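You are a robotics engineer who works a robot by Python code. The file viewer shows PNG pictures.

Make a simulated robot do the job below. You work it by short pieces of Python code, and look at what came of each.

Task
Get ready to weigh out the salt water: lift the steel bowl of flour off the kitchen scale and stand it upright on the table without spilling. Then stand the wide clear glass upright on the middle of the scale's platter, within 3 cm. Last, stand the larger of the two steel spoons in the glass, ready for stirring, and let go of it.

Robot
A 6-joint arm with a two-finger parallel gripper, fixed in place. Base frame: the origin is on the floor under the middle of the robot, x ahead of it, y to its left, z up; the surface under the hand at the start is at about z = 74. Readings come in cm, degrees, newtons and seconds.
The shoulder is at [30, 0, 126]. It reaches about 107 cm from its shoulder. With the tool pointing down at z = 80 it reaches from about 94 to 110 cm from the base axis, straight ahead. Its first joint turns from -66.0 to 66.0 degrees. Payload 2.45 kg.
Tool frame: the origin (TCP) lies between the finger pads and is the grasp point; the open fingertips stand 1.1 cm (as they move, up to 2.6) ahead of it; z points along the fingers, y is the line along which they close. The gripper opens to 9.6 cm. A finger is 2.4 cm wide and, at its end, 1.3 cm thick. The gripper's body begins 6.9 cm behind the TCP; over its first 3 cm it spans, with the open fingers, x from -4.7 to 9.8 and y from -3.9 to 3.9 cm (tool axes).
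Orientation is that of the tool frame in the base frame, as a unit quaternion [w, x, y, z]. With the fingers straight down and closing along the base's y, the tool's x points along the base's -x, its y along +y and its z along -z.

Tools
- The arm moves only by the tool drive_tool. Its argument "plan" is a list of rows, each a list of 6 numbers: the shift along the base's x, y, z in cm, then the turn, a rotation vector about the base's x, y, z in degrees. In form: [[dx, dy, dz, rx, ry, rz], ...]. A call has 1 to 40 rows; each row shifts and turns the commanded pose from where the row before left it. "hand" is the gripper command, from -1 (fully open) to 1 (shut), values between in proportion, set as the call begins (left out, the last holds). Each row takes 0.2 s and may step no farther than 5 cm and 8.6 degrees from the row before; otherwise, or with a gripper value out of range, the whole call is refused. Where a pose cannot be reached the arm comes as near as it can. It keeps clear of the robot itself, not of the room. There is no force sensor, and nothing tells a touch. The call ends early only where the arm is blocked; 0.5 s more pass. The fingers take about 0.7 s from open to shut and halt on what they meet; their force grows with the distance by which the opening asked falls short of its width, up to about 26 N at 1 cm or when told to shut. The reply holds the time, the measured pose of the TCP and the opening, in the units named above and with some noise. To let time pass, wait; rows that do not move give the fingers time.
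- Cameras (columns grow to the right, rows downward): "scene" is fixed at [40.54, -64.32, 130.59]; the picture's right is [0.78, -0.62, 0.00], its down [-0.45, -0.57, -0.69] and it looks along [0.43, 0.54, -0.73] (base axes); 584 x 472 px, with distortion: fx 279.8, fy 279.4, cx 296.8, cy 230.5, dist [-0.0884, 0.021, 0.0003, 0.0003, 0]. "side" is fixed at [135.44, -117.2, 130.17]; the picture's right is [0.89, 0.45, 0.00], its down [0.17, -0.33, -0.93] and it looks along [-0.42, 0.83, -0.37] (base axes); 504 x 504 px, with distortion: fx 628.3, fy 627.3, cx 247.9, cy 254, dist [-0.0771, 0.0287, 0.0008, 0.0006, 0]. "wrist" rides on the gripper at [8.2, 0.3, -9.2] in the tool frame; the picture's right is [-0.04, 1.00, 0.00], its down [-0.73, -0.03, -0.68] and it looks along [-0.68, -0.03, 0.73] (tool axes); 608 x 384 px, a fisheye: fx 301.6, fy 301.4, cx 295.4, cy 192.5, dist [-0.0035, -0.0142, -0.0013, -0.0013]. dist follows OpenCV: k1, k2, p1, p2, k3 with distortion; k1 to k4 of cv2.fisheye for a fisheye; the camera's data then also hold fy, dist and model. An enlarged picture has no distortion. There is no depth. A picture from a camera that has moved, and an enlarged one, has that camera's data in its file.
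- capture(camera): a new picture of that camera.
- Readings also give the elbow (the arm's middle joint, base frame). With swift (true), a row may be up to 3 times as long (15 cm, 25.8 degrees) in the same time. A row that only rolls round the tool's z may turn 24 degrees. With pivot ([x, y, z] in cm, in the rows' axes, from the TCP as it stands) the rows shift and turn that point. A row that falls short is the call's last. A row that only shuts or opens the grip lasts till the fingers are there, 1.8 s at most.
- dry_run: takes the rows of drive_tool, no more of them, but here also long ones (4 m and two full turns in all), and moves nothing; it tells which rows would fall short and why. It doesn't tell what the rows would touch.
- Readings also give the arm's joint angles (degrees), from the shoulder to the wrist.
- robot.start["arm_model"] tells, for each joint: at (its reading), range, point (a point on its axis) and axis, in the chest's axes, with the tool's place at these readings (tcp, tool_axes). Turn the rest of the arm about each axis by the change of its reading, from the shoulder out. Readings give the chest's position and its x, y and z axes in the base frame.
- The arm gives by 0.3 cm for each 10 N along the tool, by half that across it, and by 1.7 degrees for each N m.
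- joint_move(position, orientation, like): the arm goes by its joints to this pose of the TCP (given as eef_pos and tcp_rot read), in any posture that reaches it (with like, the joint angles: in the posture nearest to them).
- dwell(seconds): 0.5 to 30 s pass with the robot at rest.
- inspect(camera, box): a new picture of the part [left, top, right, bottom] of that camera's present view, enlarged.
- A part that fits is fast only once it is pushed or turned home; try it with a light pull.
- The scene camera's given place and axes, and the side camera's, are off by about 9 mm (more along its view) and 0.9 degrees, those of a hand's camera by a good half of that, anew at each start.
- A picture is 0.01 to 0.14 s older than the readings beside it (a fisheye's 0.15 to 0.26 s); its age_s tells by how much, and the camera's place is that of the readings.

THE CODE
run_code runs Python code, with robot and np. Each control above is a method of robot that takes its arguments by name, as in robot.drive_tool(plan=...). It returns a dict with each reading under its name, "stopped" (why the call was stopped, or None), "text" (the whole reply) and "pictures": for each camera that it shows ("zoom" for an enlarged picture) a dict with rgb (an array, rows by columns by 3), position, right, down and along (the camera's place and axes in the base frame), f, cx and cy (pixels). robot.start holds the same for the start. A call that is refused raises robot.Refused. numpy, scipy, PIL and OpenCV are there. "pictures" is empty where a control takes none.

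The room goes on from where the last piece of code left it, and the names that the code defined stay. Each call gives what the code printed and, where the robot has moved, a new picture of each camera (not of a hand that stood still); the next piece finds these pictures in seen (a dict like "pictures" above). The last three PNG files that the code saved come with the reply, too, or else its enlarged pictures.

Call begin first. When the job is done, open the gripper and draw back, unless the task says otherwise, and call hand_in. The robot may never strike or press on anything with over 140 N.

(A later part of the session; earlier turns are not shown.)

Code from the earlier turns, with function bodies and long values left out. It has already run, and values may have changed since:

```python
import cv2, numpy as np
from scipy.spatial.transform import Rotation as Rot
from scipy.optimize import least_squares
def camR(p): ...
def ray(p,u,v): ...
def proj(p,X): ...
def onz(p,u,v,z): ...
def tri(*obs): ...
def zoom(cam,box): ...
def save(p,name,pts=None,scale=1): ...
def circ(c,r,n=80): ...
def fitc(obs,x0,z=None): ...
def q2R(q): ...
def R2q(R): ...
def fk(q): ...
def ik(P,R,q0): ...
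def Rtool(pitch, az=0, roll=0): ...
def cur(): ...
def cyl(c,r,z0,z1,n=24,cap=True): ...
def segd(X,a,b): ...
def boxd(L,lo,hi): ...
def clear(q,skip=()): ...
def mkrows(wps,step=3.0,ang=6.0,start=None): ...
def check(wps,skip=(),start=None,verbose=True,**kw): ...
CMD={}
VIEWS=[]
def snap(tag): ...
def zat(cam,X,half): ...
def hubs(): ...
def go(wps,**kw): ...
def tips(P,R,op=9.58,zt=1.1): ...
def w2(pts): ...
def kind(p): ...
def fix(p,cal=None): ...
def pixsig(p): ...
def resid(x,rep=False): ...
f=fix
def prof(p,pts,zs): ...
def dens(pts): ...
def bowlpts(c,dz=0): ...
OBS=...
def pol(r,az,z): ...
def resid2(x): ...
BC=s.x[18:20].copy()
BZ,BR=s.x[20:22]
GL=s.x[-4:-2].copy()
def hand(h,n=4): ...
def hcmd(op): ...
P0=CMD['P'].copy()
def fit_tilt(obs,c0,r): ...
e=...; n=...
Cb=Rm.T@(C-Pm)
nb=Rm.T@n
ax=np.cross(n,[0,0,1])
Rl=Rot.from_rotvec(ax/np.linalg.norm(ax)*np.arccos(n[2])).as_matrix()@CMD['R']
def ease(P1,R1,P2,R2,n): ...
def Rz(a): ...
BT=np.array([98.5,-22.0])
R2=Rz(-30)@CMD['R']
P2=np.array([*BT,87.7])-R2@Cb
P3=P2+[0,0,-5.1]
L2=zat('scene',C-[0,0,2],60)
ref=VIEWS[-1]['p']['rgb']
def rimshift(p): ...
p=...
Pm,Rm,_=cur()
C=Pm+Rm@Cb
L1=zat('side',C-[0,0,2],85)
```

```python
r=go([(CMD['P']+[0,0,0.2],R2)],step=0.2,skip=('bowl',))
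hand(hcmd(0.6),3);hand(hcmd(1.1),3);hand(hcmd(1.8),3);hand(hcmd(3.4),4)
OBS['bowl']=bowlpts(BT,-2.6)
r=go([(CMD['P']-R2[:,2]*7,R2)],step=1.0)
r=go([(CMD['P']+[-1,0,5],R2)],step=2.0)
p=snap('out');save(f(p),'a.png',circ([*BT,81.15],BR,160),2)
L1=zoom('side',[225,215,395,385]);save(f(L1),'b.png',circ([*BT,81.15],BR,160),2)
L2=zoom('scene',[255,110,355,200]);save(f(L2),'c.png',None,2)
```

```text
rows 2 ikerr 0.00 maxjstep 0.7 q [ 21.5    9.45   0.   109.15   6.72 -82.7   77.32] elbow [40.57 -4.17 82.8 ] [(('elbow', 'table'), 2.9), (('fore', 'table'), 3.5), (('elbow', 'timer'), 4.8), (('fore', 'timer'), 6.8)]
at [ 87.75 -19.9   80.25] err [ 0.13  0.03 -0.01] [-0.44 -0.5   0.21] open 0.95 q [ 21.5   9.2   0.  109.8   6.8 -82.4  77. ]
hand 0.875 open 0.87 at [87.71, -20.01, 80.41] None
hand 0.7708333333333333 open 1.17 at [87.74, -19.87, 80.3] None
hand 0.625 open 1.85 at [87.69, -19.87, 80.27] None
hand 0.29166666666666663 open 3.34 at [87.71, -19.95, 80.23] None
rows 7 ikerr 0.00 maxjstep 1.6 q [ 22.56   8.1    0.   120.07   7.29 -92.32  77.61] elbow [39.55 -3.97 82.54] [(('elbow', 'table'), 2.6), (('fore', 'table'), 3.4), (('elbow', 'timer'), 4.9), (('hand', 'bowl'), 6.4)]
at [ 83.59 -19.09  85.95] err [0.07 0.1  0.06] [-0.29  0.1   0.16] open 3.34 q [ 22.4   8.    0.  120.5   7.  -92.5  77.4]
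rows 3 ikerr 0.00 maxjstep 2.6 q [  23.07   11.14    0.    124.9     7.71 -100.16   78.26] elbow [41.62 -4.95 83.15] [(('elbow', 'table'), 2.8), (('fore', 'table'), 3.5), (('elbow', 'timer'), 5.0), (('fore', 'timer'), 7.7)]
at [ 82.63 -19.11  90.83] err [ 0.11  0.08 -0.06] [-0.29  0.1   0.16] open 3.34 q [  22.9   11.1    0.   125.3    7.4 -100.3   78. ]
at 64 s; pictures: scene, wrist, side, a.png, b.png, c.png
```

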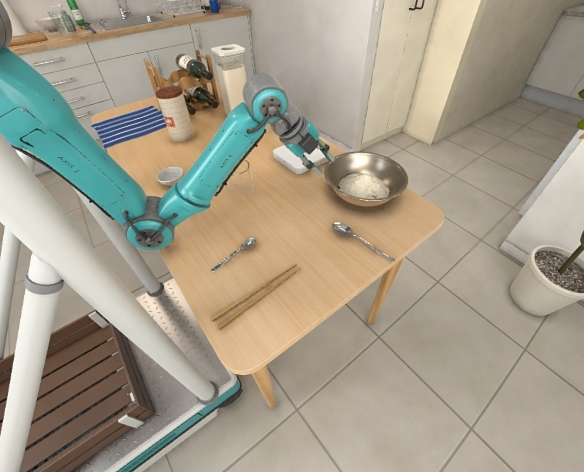

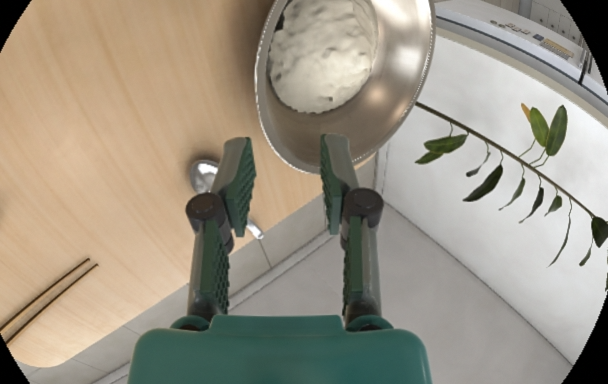

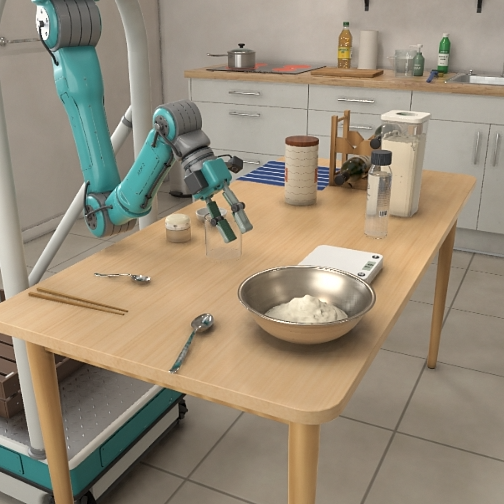

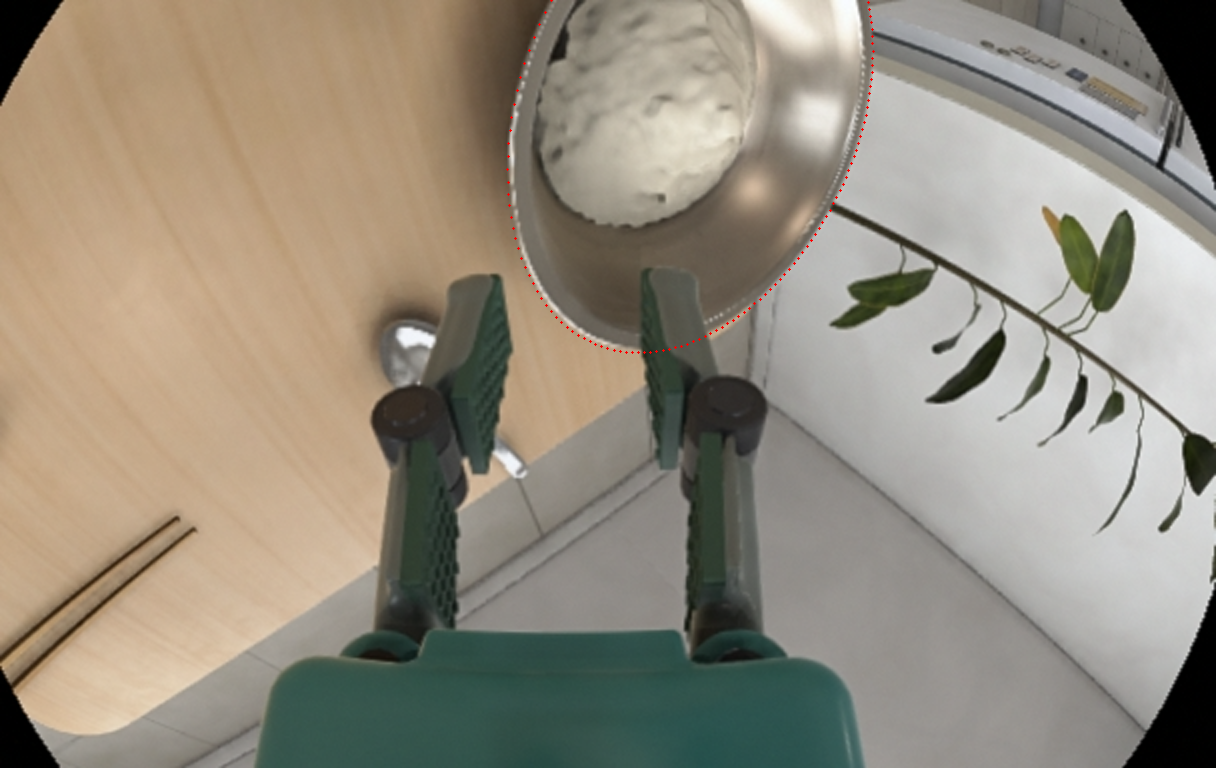

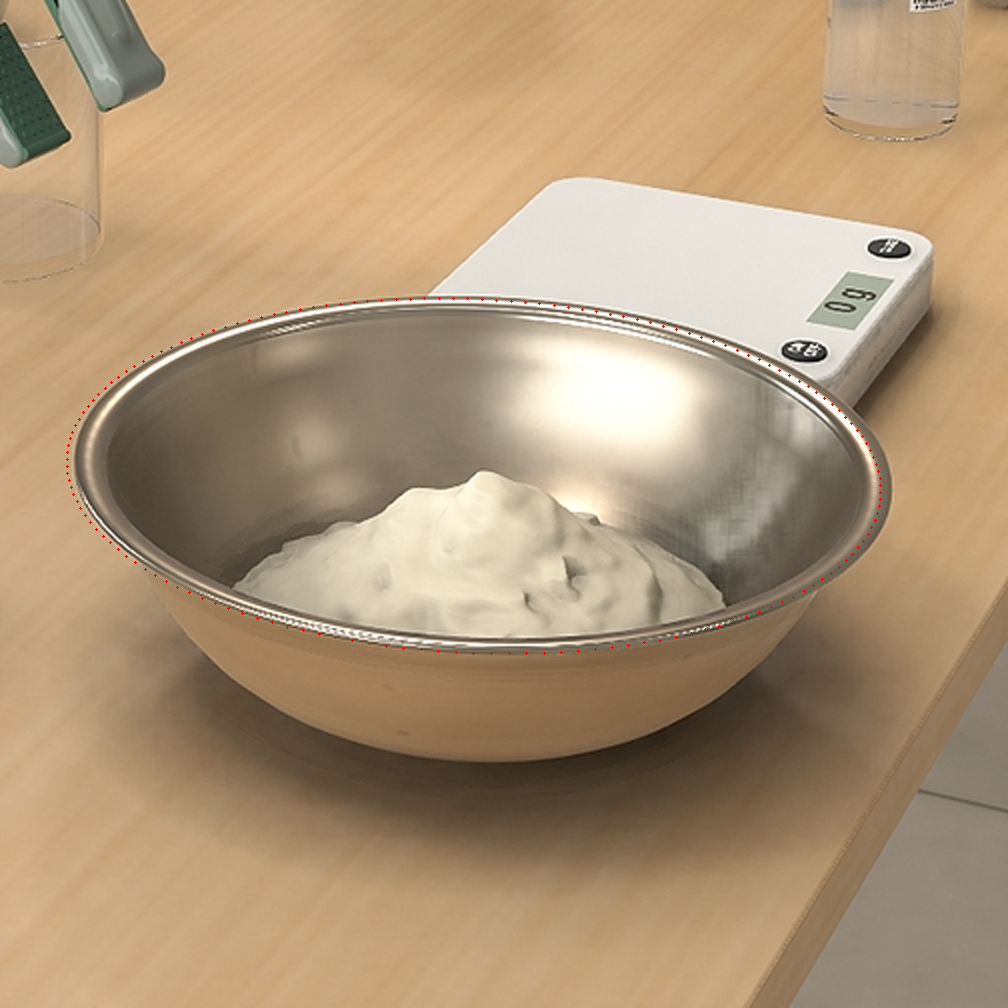

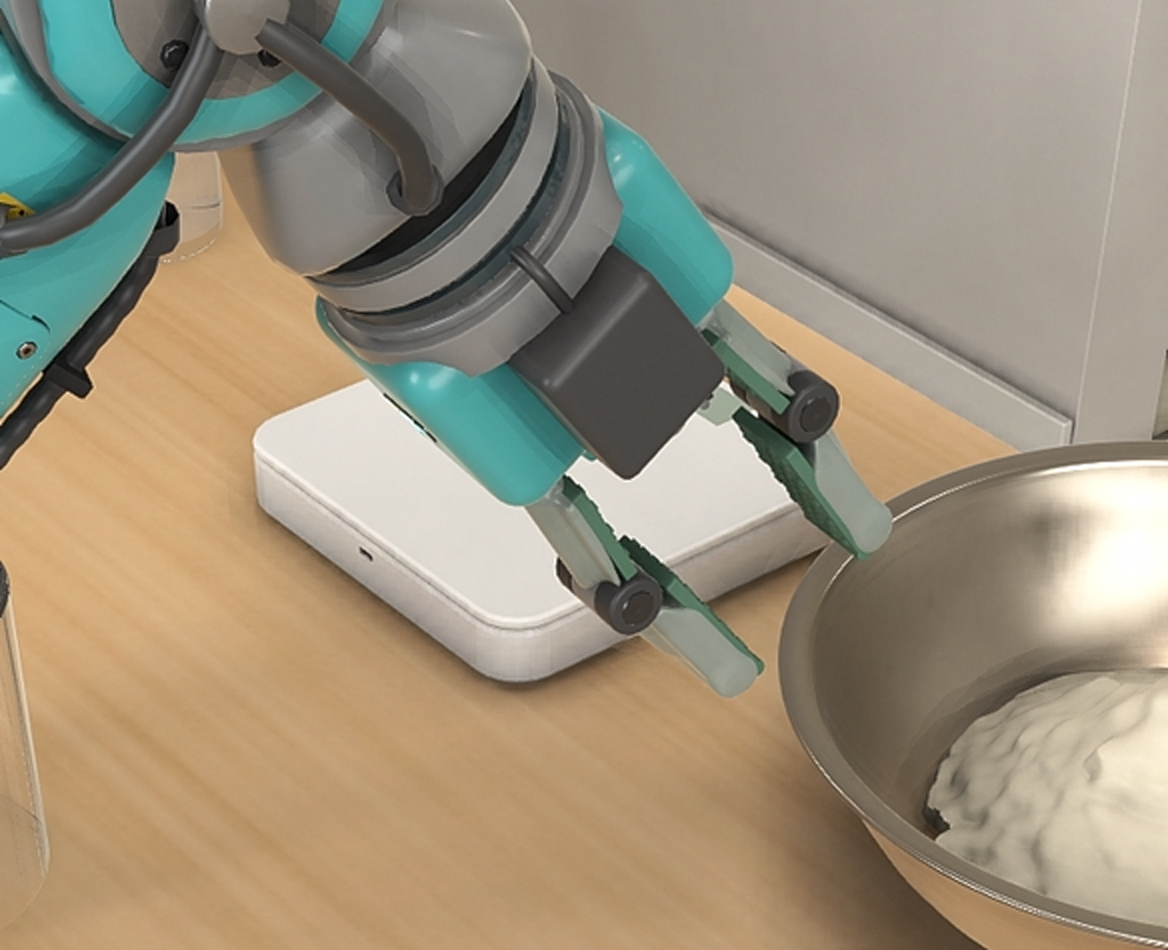

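```python
OBS['bowl']=bowlpts(BT+[.15,.1],-2.6)
SC=np.array([95.1,4.8])
def summ(P,R,q0,skip=()):
    q,e=ik(np.array(P),R,q0);c=clear(q,skip);k=min(c,key=c.get);return q,e,k,c[k]
for pitch in (40,50,60,68):
    for hd in (20,35,50):
        R=Rtool(pitch,hd,180)
        out=[]
        for z in (80.5,87.5):
            q,e,k,c=summ([*GL,z],R,[5,-20,0,130,20,-80,150],('glass',));out.append((q.round(0),round(e,1),k,round(c,1)))
        print('G',pitch,hd,out)
    for hd in (25,45,65,85):
        R=Rtool(pitch,hd,180)
        out=[]
        for z in (83.2,90):
            q,e,k,c=summ([*SC,z],R,[5,20,0,100,20,-80,150],('glass',));out.append((q.round(0),round(e,1),k,round(c,1)))
        print('S',pitch,hd,out)
```

```text
G 40 20 [(array([ 10., -25.,   0., 137.,  24., -68., 150.]), np.float64(0.0), ('hand', 'timer'), np.float64(3.8)), (array([ 10., -20.,   0., 145.,  23., -79., 155.]), np.float64(0.0), ('hand', 'timer'), np.float64(8.9))]
G 40 35 [(array([ 17., -20.,   0., 134.,  38., -80., 132.]), np.float64(0.0), ('hand', 'timer'), np.float64(5.4)), (array([ 17., -16.,   0., 142.,  37., -90., 140.]), np.float64(0.0), ('fore', 'table'), np.float64(8.0))]
G 40 50 [(array([ 22., -15.,   0., 130.,  47., -93., 120.]), np.float64(0.0), ('fore', 'table'), np.float64(5.1)), (array([  22.,  -11.,    0.,  137.,   48., -101.,  129.]), np.float64(0.0), ('fore', 'table'), np.float64(6.2))]
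S 40 25 [(array([  3.,  11.,   0., 106.,  22., -72., 154.]), np.float64(0.0), ('fore', 'timer'), np.float64(1.1)), (array([  3.,  15.,   0., 111.,  21., -81., 158.]), np.float64(0.0), ('elbow', 'timer'), np.float64(0.2))]
S 40 45 [(array([  8.,  16.,   0.,  99.,  38., -82., 133.]), np.float64(0.0), ('elbow', 'timer'), np.float64(0.2)), (array([  8.,  19.,   0., 105.,  38., -89., 139.]), np.float64(0.0), ('elbow', 'timer'), np.float64(-0.1))]
S 40 65 [(array([ 10.,  22.,   0.,  90.,  48., -94., 116.]), np.float64(0.0), ('elbow', 'timer'), np.float64(0.7)), (array([ 10.,  25.,   0.,  95.,  49., -99., 123.]), np.float64(0.0), ('elbow', 'timer'), np.float64(1.8))]
S 40 85 [(array([  11.,   30.,    0.,   77.,   52., -105.,  100.]), np.float64(0.0), ('elbow', 'timer'), np.float64(4.1)), (array([  11.,   33.,    0.,   83.,   54., -110.,  107.]), np.float64(0.0), ('elbow', 'timer'), np.float64(5.6))]
G 50 20 [(array([  7., -20.,   0., 138.,  17., -81., 156.]), np.float64(0.0), ('hand', 'timer'), np.float64(4.7)), (array([  7., -14.,   0., 145.,  17., -94., 160.]), np.float64(0.0), ('fore', 'table'), np.float64(8.2))]
G 50 35 [(array([ 13., -17.,   0., 135.,  29., -89., 139.]), np.float64(0.0), ('hand', 'timer'), np.float64(6.0)), (array([  13.,  -11.,    0.,  142.,   29., -100.,  145.]), np.float64(0.0), ('fore', 'table'), np.float64(7.3))]
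G 50 50 [(array([ 17., -12.,   0., 132.,  37., -99., 126.]), np.float64(0.0), ('fore', 'table'), np.float64(4.9)), (array([  17.,   -7.,    0.,  138.,   39., -109.,  133.]), np.float64(0.0), ('fore', 'table'), np.float64(6.4))]
S 50 25 [(array([  1.,  16.,   0., 104.,  17., -83., 157.]), np.float64(0.0), ('elbow', 'timer'), np.float64(0.1)), (array([  1.,  20.,   0., 109.,  17., -92., 160.]), np.float64(0.0), ('elbow', 'timer'), np.float64(-0.2))]
S 50 45 [(array([  5.,  19.,   0.,  99.,  30., -90., 137.]), np.float64(0.0), ('elbow', 'timer'), np.float64(-0.3)), (array([  5.,  23.,   0., 104.,  30., -97., 141.]), np.float64(0.0), ('elbow', 'timer'), np.float64(0.8))]
S 50 65 [(array([  8.,  24.,   0.,  91.,  38., -99., 119.]), np.float64(0.0), ('elbow', 'timer'), np.float64(1.3)), (array([   8.,   28.,    0.,   96.,   40., -105.,  124.]), np.float64(0.0), ('elbow', 'timer'), np.float64(2.7))]
S 50 85 [(array([   8.,   31.,    0.,   80.,   42., -108.,  101.]), np.float64(0.0), ('elbow', 'timer'), np.float64(4.1)), (array([   8.,   33.,    0.,   86.,   45., -113.,  108.]), np.float64(0.2), ('elbow', 'timer'), np.float64(5.8))]
G 60 20 [(array([  4., -14.,   0., 137.,  12., -95., 160.]), np.float64(0.0), ('hand', 'timer'), np.float64(5.9)), (array([   4.,   -8.,    0.,  144.,   12., -107.,  163.]), np.float64(0.0), ('fore', 'table'), np.float64(7.3))]
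G 60 35 [(array([   9.,  -12.,    0.,  135.,   20., -100.,  144.]), np.float64(0.0), ('fore', 'table'), np.float64(5.6)), (array([   9.,   -6.,    0.,  141.,   22., -111.,  149.]), np.float64(0.0), ('fore', 'table'), np.float64(6.6))]
G 60 50 [(array([  12.,   -9.,    0.,  132.,   27., -106.,  130.]), np.float64(0.0), ('fore', 'table'), np.float64(5.0)), (array([  12.,   -5.,    0.,  139.,   29., -113.,  136.]), np.float64(0.9), ('elbow', 'table'), np.float64(5.9))]
S 60 25 [(array([ -0.,  20.,   0., 101.,  12., -93., 159.]), np.float64(0.0), ('elbow', 'timer'), np.float64(-0.2)), (array([  -0.,   24.,    0.,  105.,   12., -102.,  161.]), np.float64(0.0), ('elbow', 'timer'), np.float64(1.2))]
S 60 45 [(array([  3.,  23.,   0.,  97.,  22., -98., 139.]), np.float64(0.0), ('elbow', 'timer'), np.float64(0.6)), (array([   3.,   27.,    0.,  101.,   23., -106.,  143.]), np.float64(0.0), ('elbow', 'timer'), np.float64(2.2))]
S 60 65 [(array([   5.,   27.,    0.,   90.,   29., -104.,  120.]), np.float64(0.0), ('elbow', 'timer'), np.float64(2.2)), (array([   5.,   30.,    0.,   95.,   30., -111.,  125.]), np.float64(0.0), ('elbow', 'timer'), np.float64(3.8))]
S 60 85 [(array([   6.,   31.,    0.,   83.,   32., -111.,  102.]), np.float64(0.0), ('elbow', 'timer'), np.float64(4.3)), (array([   6.,   33.,    0.,   88.,   35., -113.,  107.]), np.float64(1.6), ('elbow', 'timer'), np.float64(5.4))]
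G 68 20 [(array([   2.,  -10.,    0.,  135.,    8., -105.,  162.]), np.float64(0.0), ('fore', 'table'), np.float64(5.6)), (array([   2.,   -5.,    0.,  142.,    9., -113.,  164.]), np.float64(0.9), ('fore', 'table'), np.float64(6.3))]
G 68 35 [(array([   5.,   -8.,    0.,  134.,   15., -108.,  147.]), np.float64(0.0), ('fore', 'table'), np.float64(5.5)), (array([   5.,   -5.,    0.,  141.,   16., -113.,  149.]), np.float64(1.6), ('fore', 'table'), np.float64(6.2))]
G 68 50 [(array([   8.,   -6.,    0.,  132.,   20., -112.,  132.]), np.float64(0.0), ('fore', 'table'), np.float64(5.3)), (array([   8.,   -5.,    0.,  139.,   22., -113.,  136.]), np.float64(2.7), ('fore', 'table'), np.float64(6.1))]
S 68 25 [(array([  -1.,   24.,    0.,   97.,    9., -101.,  159.]), np.float64(0.0), ('elbow', 'timer'), np.float64(1.0)), (array([  -1.,   28.,    0.,  101.,    9., -109.,  161.]), np.float64(0.0), ('elbow', 'timer'), np.float64(2.7))]
S 68 45 [(array([   1.,   26.,    0.,   94.,   16., -104.,  140.]), np.float64(0.0), ('elbow', 'timer'), np.float64(1.8)), (array([   1.,   30.,    0.,   98.,   17., -112.,  142.]), np.float64(0.0), ('elbow', 'timer'), np.float64(3.5))]
S 68 65 [(array([   3.,   29.,    0.,   89.,   21., -108.,  121.]), np.float64(0.0), ('elbow', 'timer'), np.float64(3.0)), (array([   3.,   32.,    0.,   94.,   23., -113.,  124.]), np.float64(0.7), ('elbow', 'timer'), np.float64(4.4))]
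S 68 85 [(array([   3.,   32.,    0.,   84.,   24., -113.,  102.]), np.float64(0.0), ('elbow', 'timer'), np.float64(4.6)), (array([   3.,   33.,    0.,   90.,   27., -113.,  105.]), np.float64(2.6), ('elbow', 'timer'), np.float64(5.2))]
at 64 s; pictures: none, as the robot has not moved
```

```python
RG=Rtool(45,32,180);RS=Rtool(45,85,180)
def tcpG(c,z,R): return np.array([c[0],c[1],z])+0.8*R[:,2]
PG=tcpG(GL,80.8,RG);print(PG)
app=[((79,-14,93),Rtool(50,5,130)),((73,-3,91),Rtool(45,28,172)),(PG+[0,0,7.0],RG)]
e,c,q1=check(app)
e,c,q2=check([(PG,RG)],start=(*app[-1],q1),skip=('glass',))
carry=[(PG+[0,0,6],RG),((80,-5,87),Rtool(45,70,180)),((95.1,-4,87),RS),(tcpG(SC,87,RS),RS),(tcpG(SC,83.4,RS),RS)]
e,c,q3=check(carry,start=(PG,RG,q2),skip=('glass',))
allrows=[];Pp,Rp,_=cur()
for P_,R_ in app+[(PG,RG)]+carry:
    allrows.append([float(x) for x in np.r_[np.array(P_)-Pp,np.degrees(Rot.from_matrix(R_@Rp.T).as_rotvec())]]);Pp,Rp=np.array(P_),R_
print(robot.dry_run(plan=allrows)['text'])
```

```text
[69.32  2.21 80.23]
rows 14 ikerr 0.00 maxjstep 6.0 q [ 13.19 -14.17   0.   142.12  30.14 -92.41 145.95] elbow [23.27  1.58 81.86] [(('elbow', 'table'), 2.3), (('fore', 'table'), 3.4), (('elbow', 'timer'), 5.0), (('hand', 'glass'), 6.0)]
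rows 3 ikerr 0.00 maxjstep 3.7 q [ 13.19 -19.06   0.   134.57  30.47 -81.65 139.67] elbow [19.62  2.43 82.62] [(('hand', 'timer'), 5.4), (('fore', 'table'), 7.1), (('hand', 'table'), 7.6), (('fore', 'timer'), 8.4)]
rows 21 ikerr 0.94 maxjstep 7.0 q [   9.13   30.16    0.     78.72   47.23 -106.09  100.84] elbow [55.6  -4.12 89.61] [(('elbow', 'table'), 2.3), (('fore', 'table'), 3.5), (('elbow', 'timer'), 3.9), (('hand', 'bowl'), 6.5)]
would fall short: row 6, 7 (row 6: joint 5 at its end (1 is at the shoulder); short by 0.5 cm and 2.0 degrees; another posture of the arm reaches the last pose)
at 64 s; pictures: scene, wrist, side
```

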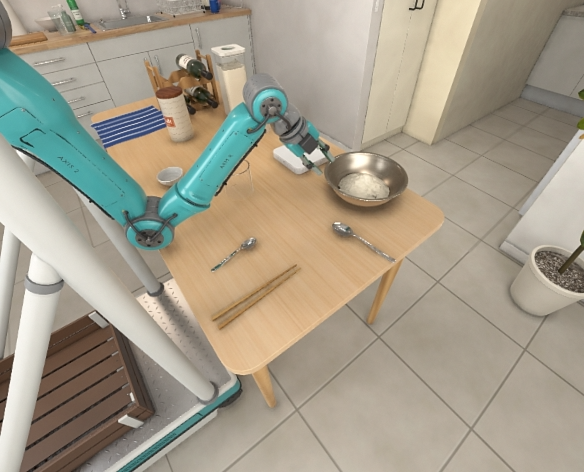

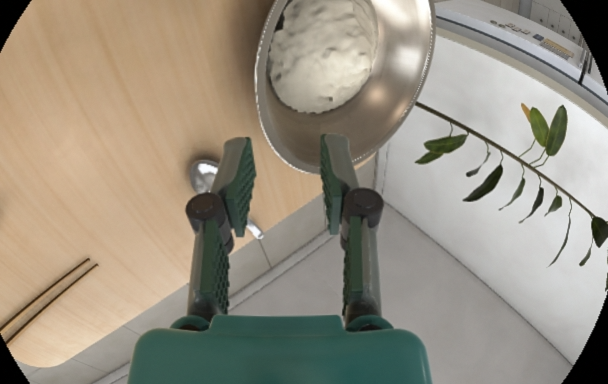

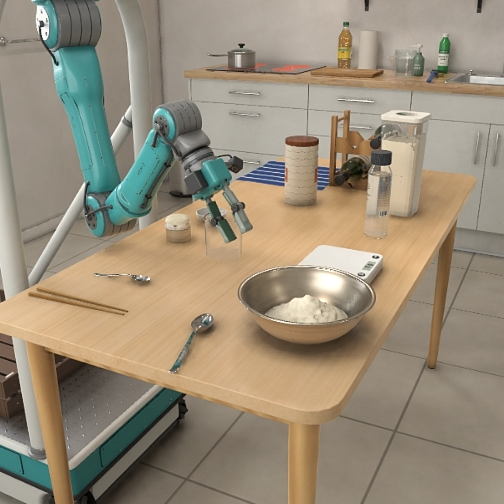

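```python
RG=Rtool(40,32,180);RS=Rtool(40,82,180)
PG=tcpG(GL,80.8,RG)
app=[((79,-14,93),Rtool(48,5,130)),((73,-3,90),Rtool(40,28,172)),(PG+[0,0,7.0],RG)]
e,c,q1=check(app)
e,c,q2=check([(PG,RG)],start=(*app[-1],q1),skip=('glass',))
carry=[(PG+[0,0,6],RG),((80,-5,86.5),Rtool(40,58,180)),((95.1,-4,86.5),Rtool(40,74,180)),(tcpG(SC,87,RS),RS),(tcpG(SC,83.4,RS),RS)]
e,c,q3=check(carry,start=(PG,RG,q2),skip=('glass',))
r=go(app,hand=-1,fromcmd=False)
p=snap('overglass');save(f(p),'a.png',np.vstack([circ([*GL,83.5],4.32),circ([*GL,74],4.32),circ([*SC,76.55],3)]),2)
z=zat('side',[*GL,82],45);save(f(z),'b.png',circ([*GL,83.5],4.32),2)
z=zoom('scene',[255,125,345,195]);save(f(z),'c.png',circ([*SC,76.55],3),2);SZ=z
```

```text
rows 15 ikerr 0.00 maxjstep 5.6 q [ 15.17 -16.62   0.   141.71  34.25 -86.76 143.05] elbow [21.51  2.3  82.2 ] [(('elbow', 'table'), 2.3), (('fore', 'table'), 3.4), (('elbow', 'timer'), 5.1), (('hand', 'glass'), 5.5)]
rows 3 ikerr 0.00 maxjstep 3.5 q [ 15.17 -20.98   0.   133.82  35.27 -76.68 136.  ] elbow [18.31  3.17 83.  ] [(('hand', 'timer'), 5.1), (('hand', 'table'), 6.9), (('fore', 'table'), 7.2), (('fore', 'timer'), 8.5)]
rows 19 ikerr 0.00 maxjstep 6.5 q [  10.29   28.74    0.     79.05   51.79 -103.04  102.42] elbow [54.61 -4.47 88.98] [(('elbow', 'table'), 2.4), (('elbow', 'timer'), 3.3), (('fore', 'table'), 3.4), (('hand', 'bowl'), 5.6)]
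rows 15 ikerr 0.00 maxjstep 5.6 q [ 15.17 -16.62   0.   141.71  34.25 -86.76 143.05] elbow [21.51  2.3  82.2 ] [(('elbow', 'table'), 2.3), (('fore', 'table'), 3.4), (('elbow', 'timer'), 5.1), (('hand', 'glass'), 5.5)]
at [69.27  2.29 87.3 ] err [-0.09  0.06  0.01] [-0.01 -0.2  -0.27] open 9.54 q [ 15.3 -17.    0.  142.2  34.2 -86.6 143.2]
at 68 s; pictures: scene, wrist, side, a.png, b.png, c.png
```

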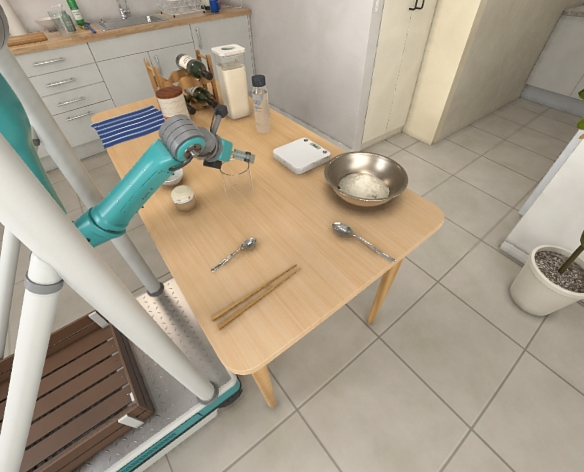

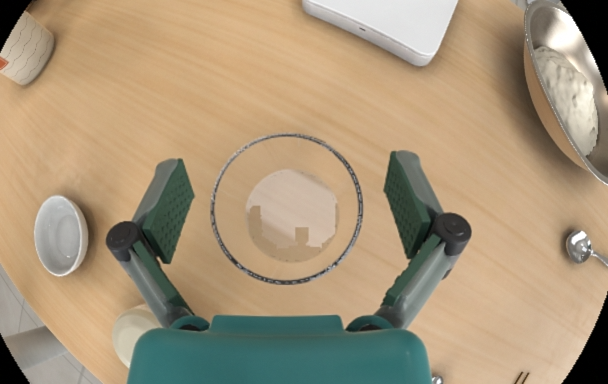

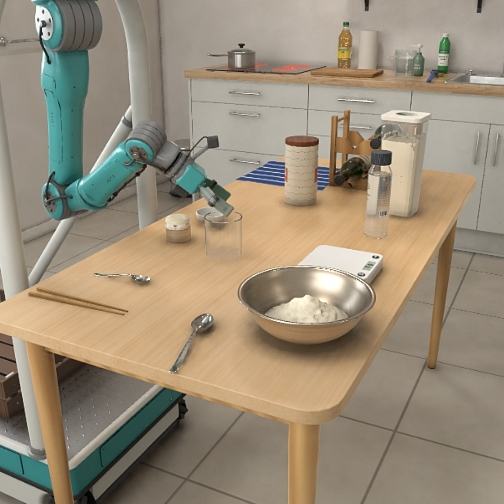

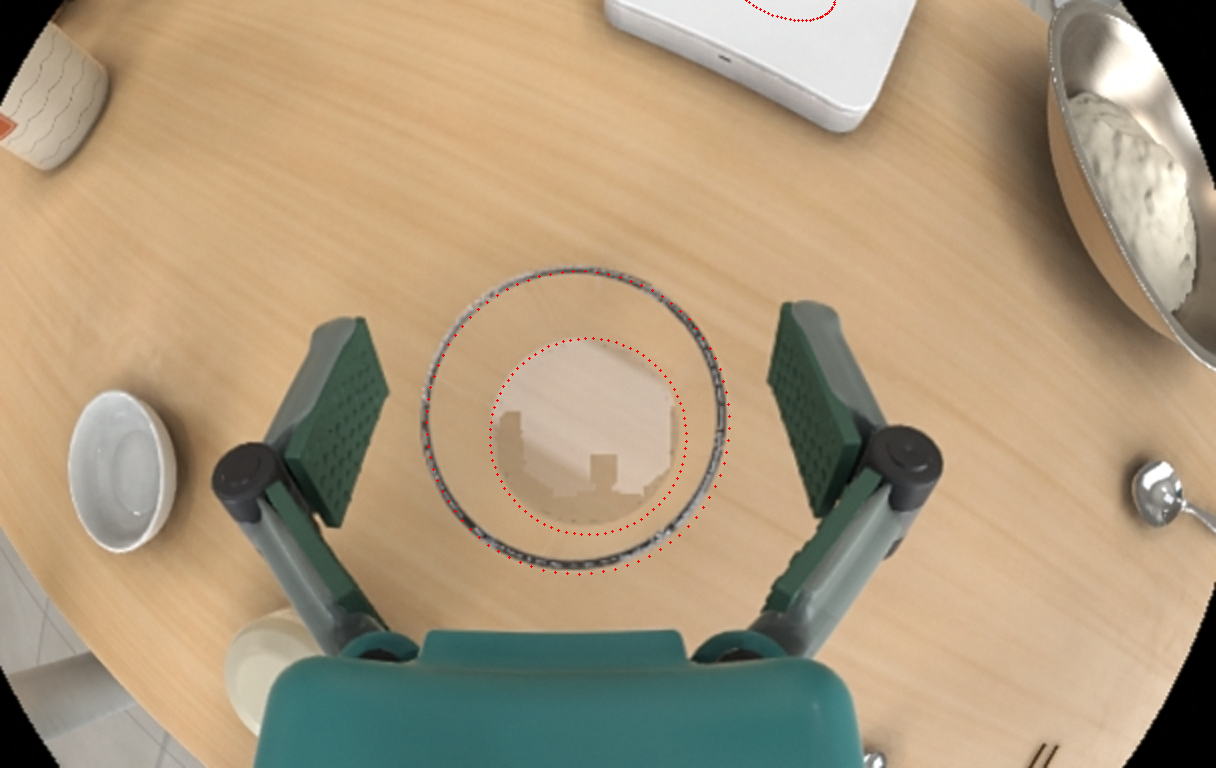

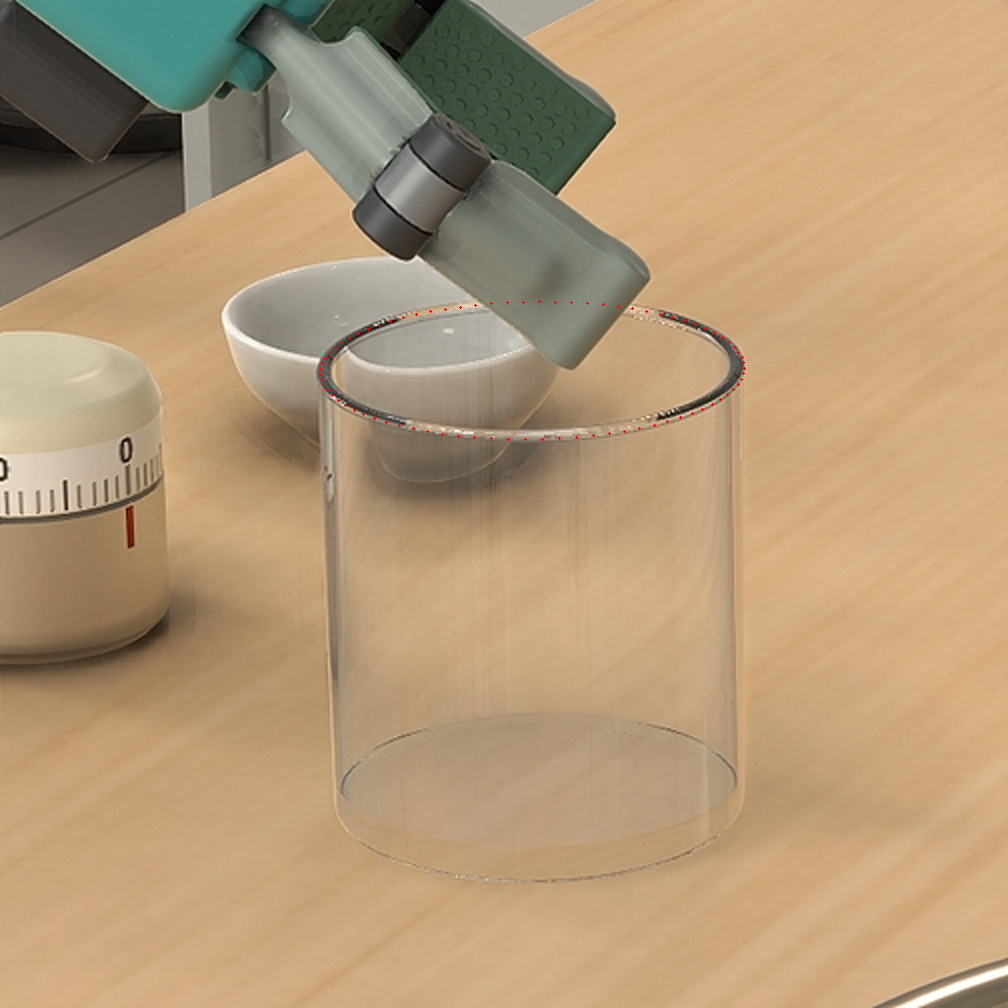

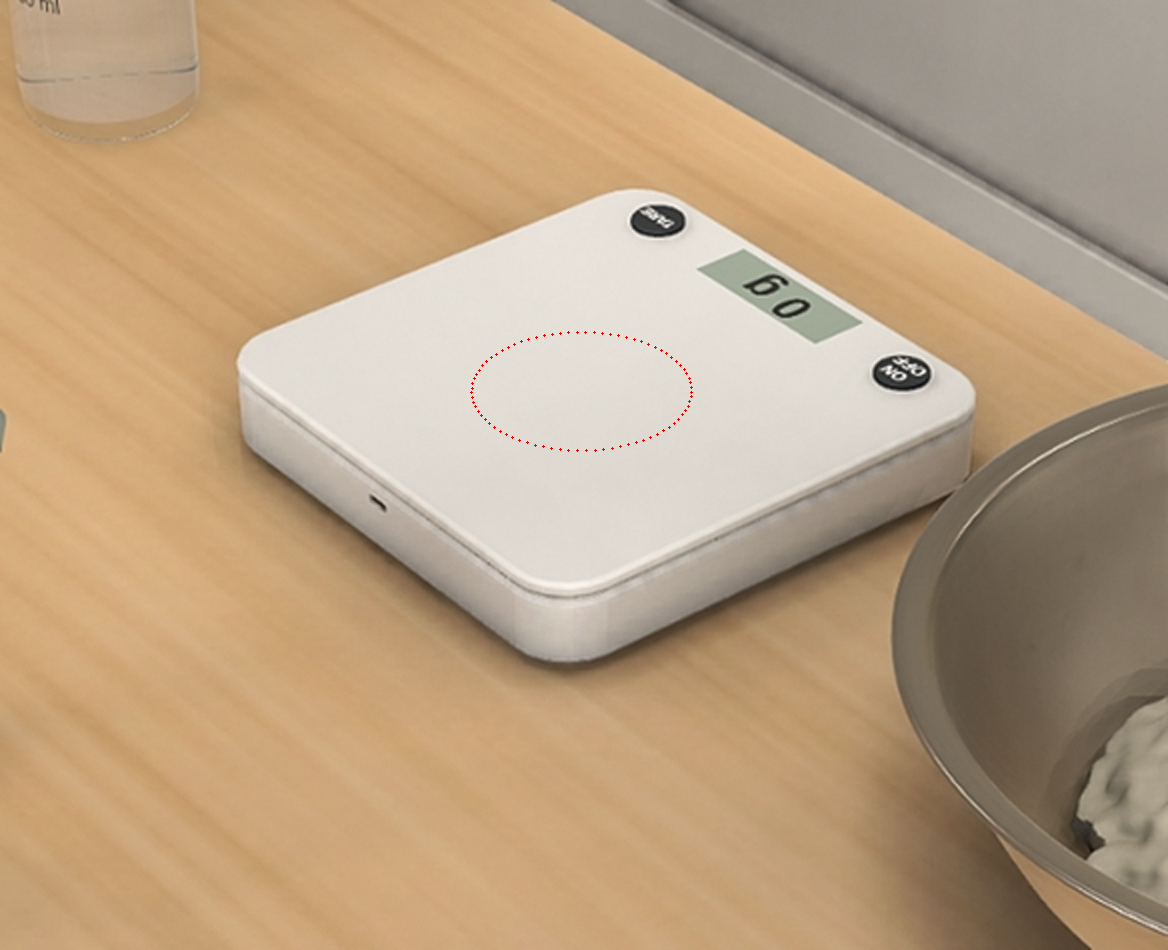

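```python
g,e=fitc([(f(p),w2([(420,420),(575,266),(726,415),(575,572)]))],[*GL,83.5,4.3],z=83.5);print(g,e)
GL=g[:2].copy();PG=tcpG(GL,80.8,RG)
cs=[onz(f(SZ),*w2([uv])[0],76.55) for uv in [(237,362),(563,590),(975,402),(636,188)]];print(np.array(cs),np.mean(cs,0))
print('buttons',[onz(f(SZ),*w2([uv])[0],76.7) for uv in [(658,219),(901,372)]])
r=go([(PG+[0,0,5.0],RG)],step=1,fromcmd=False,skip=('glass',))
r=go([(PG+[0,0,3.2],RG)],step=0.7,fromcmd=False,skip=('glass',))
p=snap('g1');save(f(p),'a.png',np.vstack([circ([*GL,83.5],4.32)]),2)
```

```text
[68.86  2.09 83.5   4.38] [-0.  0. -0.  0.  0.]
[[ 88.54  11.83  76.55]
 [ 88.86  -2.35  76.55]
 [103.07  -2.35  76.55]
 [103.18  12.42  76.55]] [95.91  4.89 76.55]
buttons [array([102.37,  10.41,  76.7 ]), array([102.34,  -0.15,  76.7 ])]
rows 3 ikerr 0.00 maxjstep 1.3 q [ 14.78 -18.18   0.   139.6   34.18 -83.54 141.26] elbow [20.35  2.54 82.46] [(('hand', 'timer'), 7.8), (('fore', 'table'), 8.1), (('fore', 'timer'), 10.3), (('hand', 'table'), 11.9)]
at [69.4   2.21 85.4 ] err [ 0.02 -0.2   0.11] [ 0.16 -0.2   0.2 ] open 9.54 q [ 15.3 -18.    0.  139.7  34.8 -84.  140.9]
rows 3 ikerr 0.00 maxjstep 1.1 q [ 14.78 -19.35   0.   137.6   34.43 -80.91 139.45] elbow [19.48  2.77 82.67] [(('hand', 'timer'), 6.5), (('fore', 'table'), 8.0), (('fore', 'timer'), 9.7), (('hand', 'table'), 10.1)]
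at [69.59  2.61 83.46] err [ 0.21  0.2  -0.03] [-0.25  0.32  0.22] open 9.54 q [ 14.4 -19.3   0.  137.8  34.  -81.3 139.7]
at 70 s; pictures: scene, wrist, side, a.png
```

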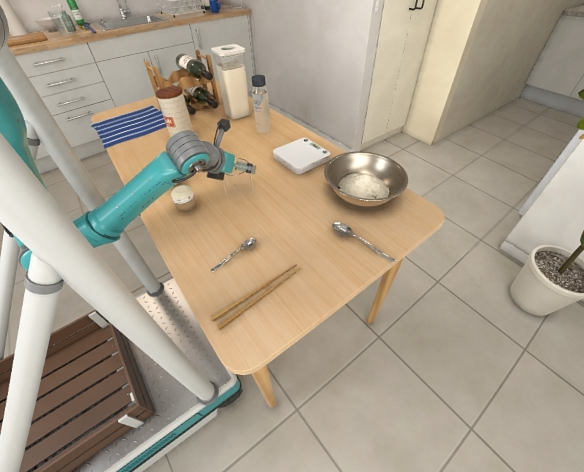

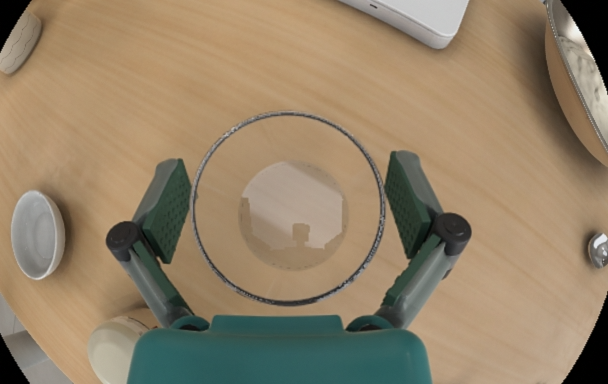

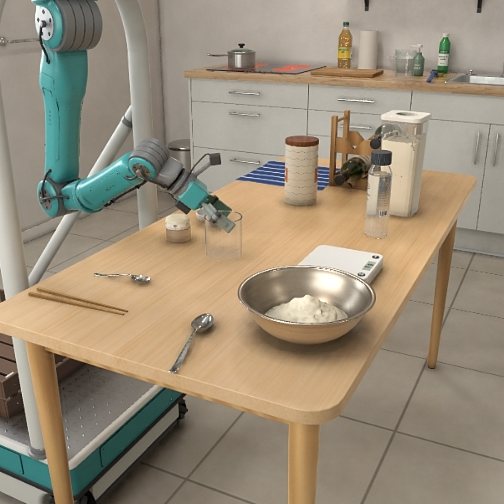

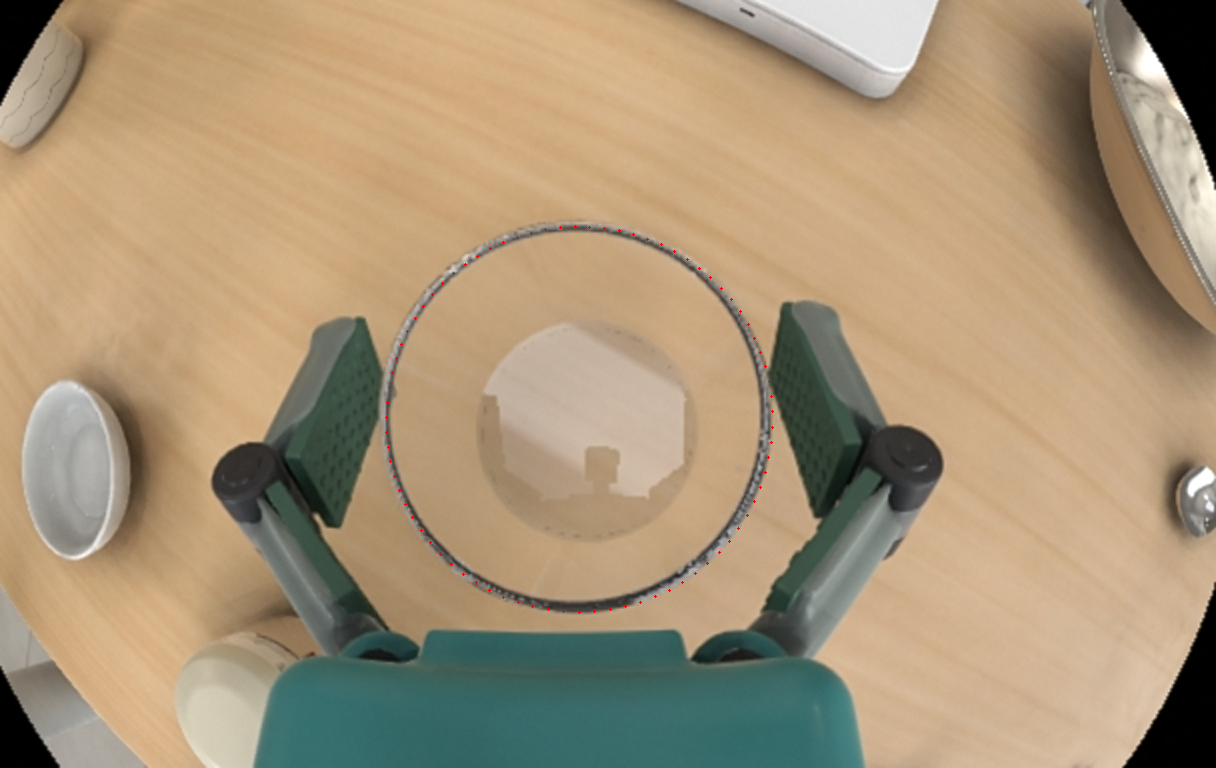

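```python
r=go([(CMD['P']+[-0.1,-0.05,-3.2],RG)],step=0.6,skip=('glass',))
hand(hcmd(8.9),3);hand(hcmd(8.4),3);hand(hcmd(7.7),5)
p=snap('g2');save(f(p),'a.png',np.vstack([circ([*GL,83.5],4.32)]),2)
z=zat('side',[*GL,81],45);save(f(z),'b.png',circ([*GL,83.5],4.32),2)
```

```text
rows 6 ikerr 0.00 maxjstep 1.1 q [ 14.94 -21.14   0.   133.93  35.15 -76.51 136.15] elbow [18.19  3.15 83.03] [(('hand', 'timer'), 5.0), (('hand', 'table'), 6.9), (('fore', 'table'), 7.3), (('fore', 'timer'), 8.5)]
at [69.23  2.43 80.28] err [-0.05  0.07 -0.01] [-0.25  0.32  0.22] open 9.54 q [ 14.8 -21.1   0.  134.2  34.9 -76.9 136.2]
hand -0.8541666666666667 open 8.83 at [69.2, 2.48, 80.27] None
hand -0.7500000000000002 open 8.63 at [69.22, 2.46, 80.26] None
hand -0.6041666666666667 open 8.63 at [69.18, 2.45, 80.27] None
at 76 s; pictures: scene, wrist, side, a.png, b.png
```

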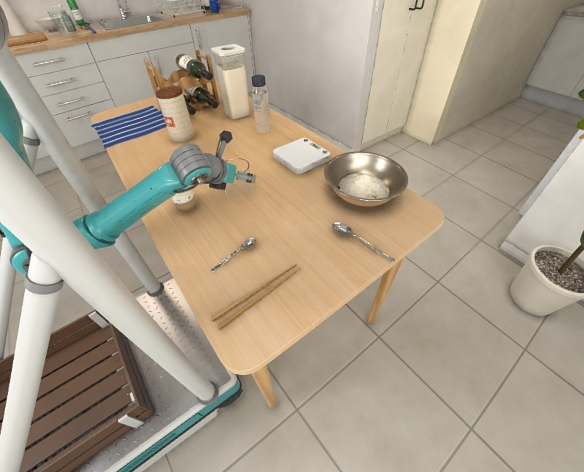

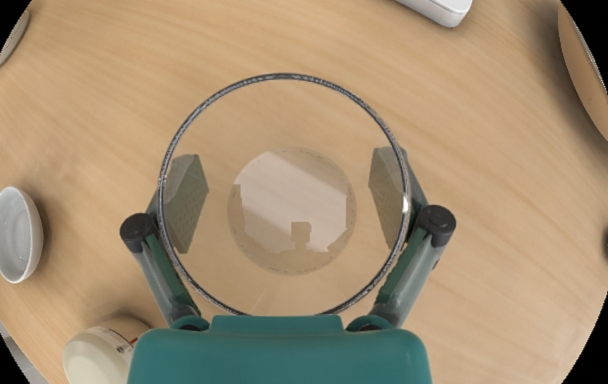

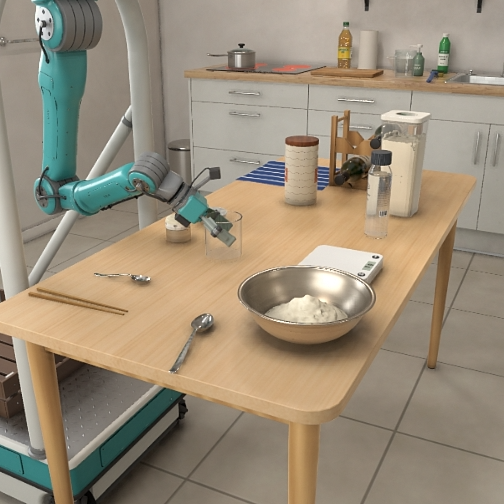

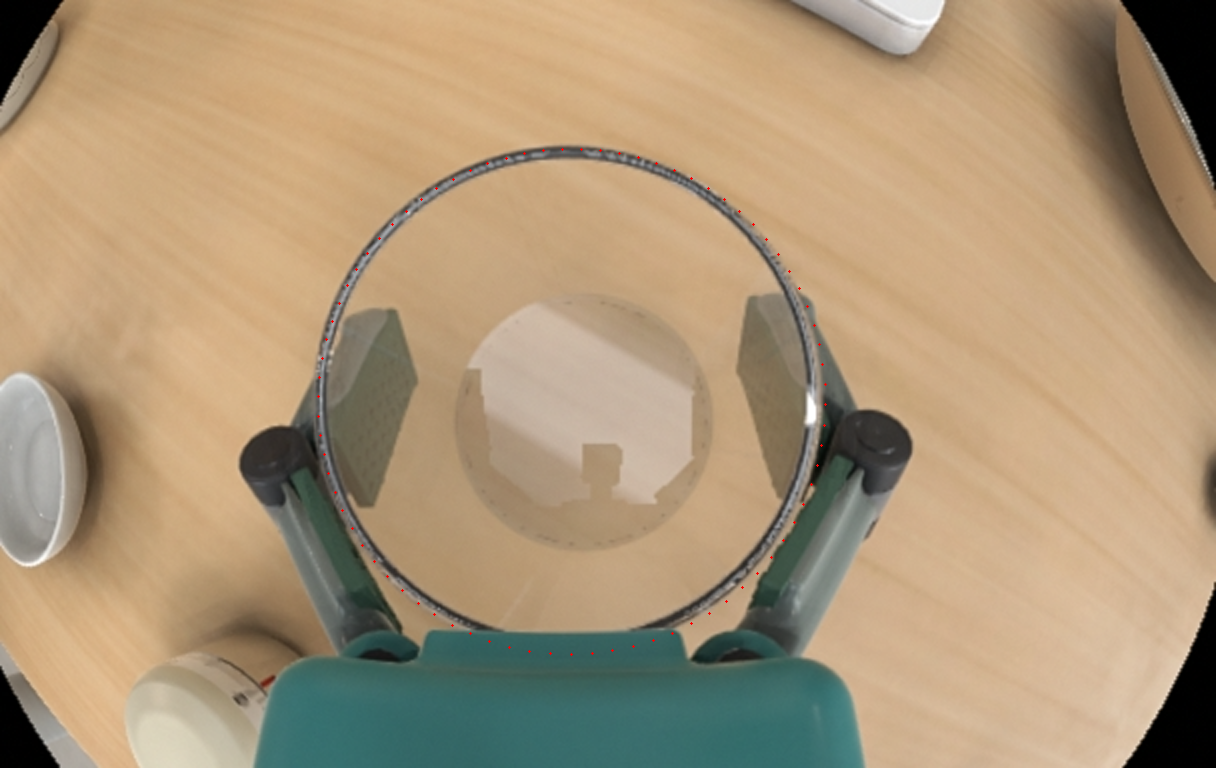

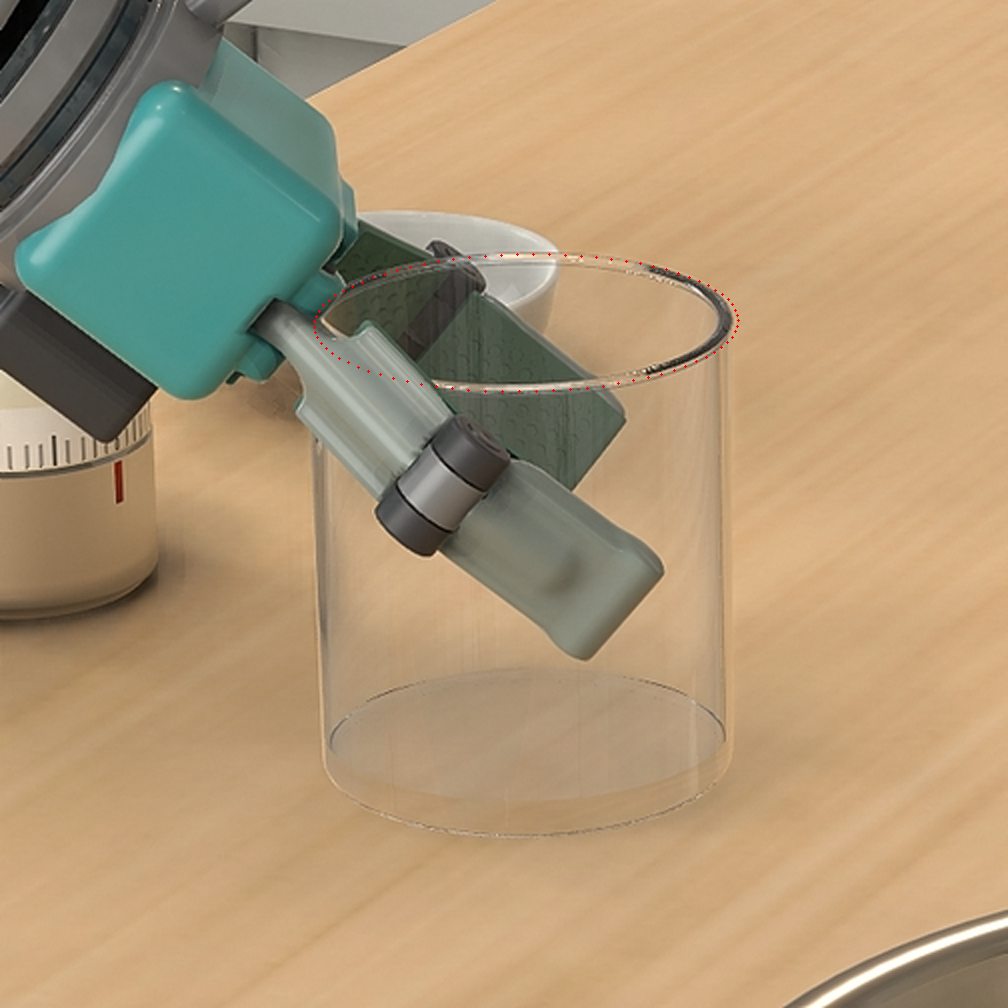

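```python
Pm,Rm,_=cur();Gb=Rm.T@(np.array([*GL,83.5])-Pm);Gn=Rm.T@np.array([0,0,1.]);ZG=Pm[2]
OBS.pop('glass')
r=go(ease(CMD['P'],CMD['R'],CMD['P']+[0,0,6],RG,10))
Pm,Rm,_=cur();C=Pm+Rm@Gb
p=snap('g3');save(f(p),'a.png',circ(C,4.32),2)
z=zat('side',C-[0,0,4],45);save(f(z),'b.png',np.vstack([circ(C,4.32),circ(C-[0,0,9.6],4.3)]),2)
```

```text
rows 10 ikerr 0.00 maxjstep 1.3 q [ 14.94 -17.57   0.   140.77  34.18 -85.09 142.15] elbow [20.8   2.45 82.35] [(('hand', 'timer'), 5.0), (('hand', 'table'), 7.0), (('fore', 'table'), 7.3), (('fore', 'timer'), 8.5)]
at [69.32  2.41 86.39] err [0.04 0.05 0.1 ] [-0.32  0.51 -0.32] open 8.63 q [ 14.4 -17.3   0.  141.2  33.3 -85.7 143.1]
at 79 s; pictures: scene, wrist, side, a.png, b.png
```

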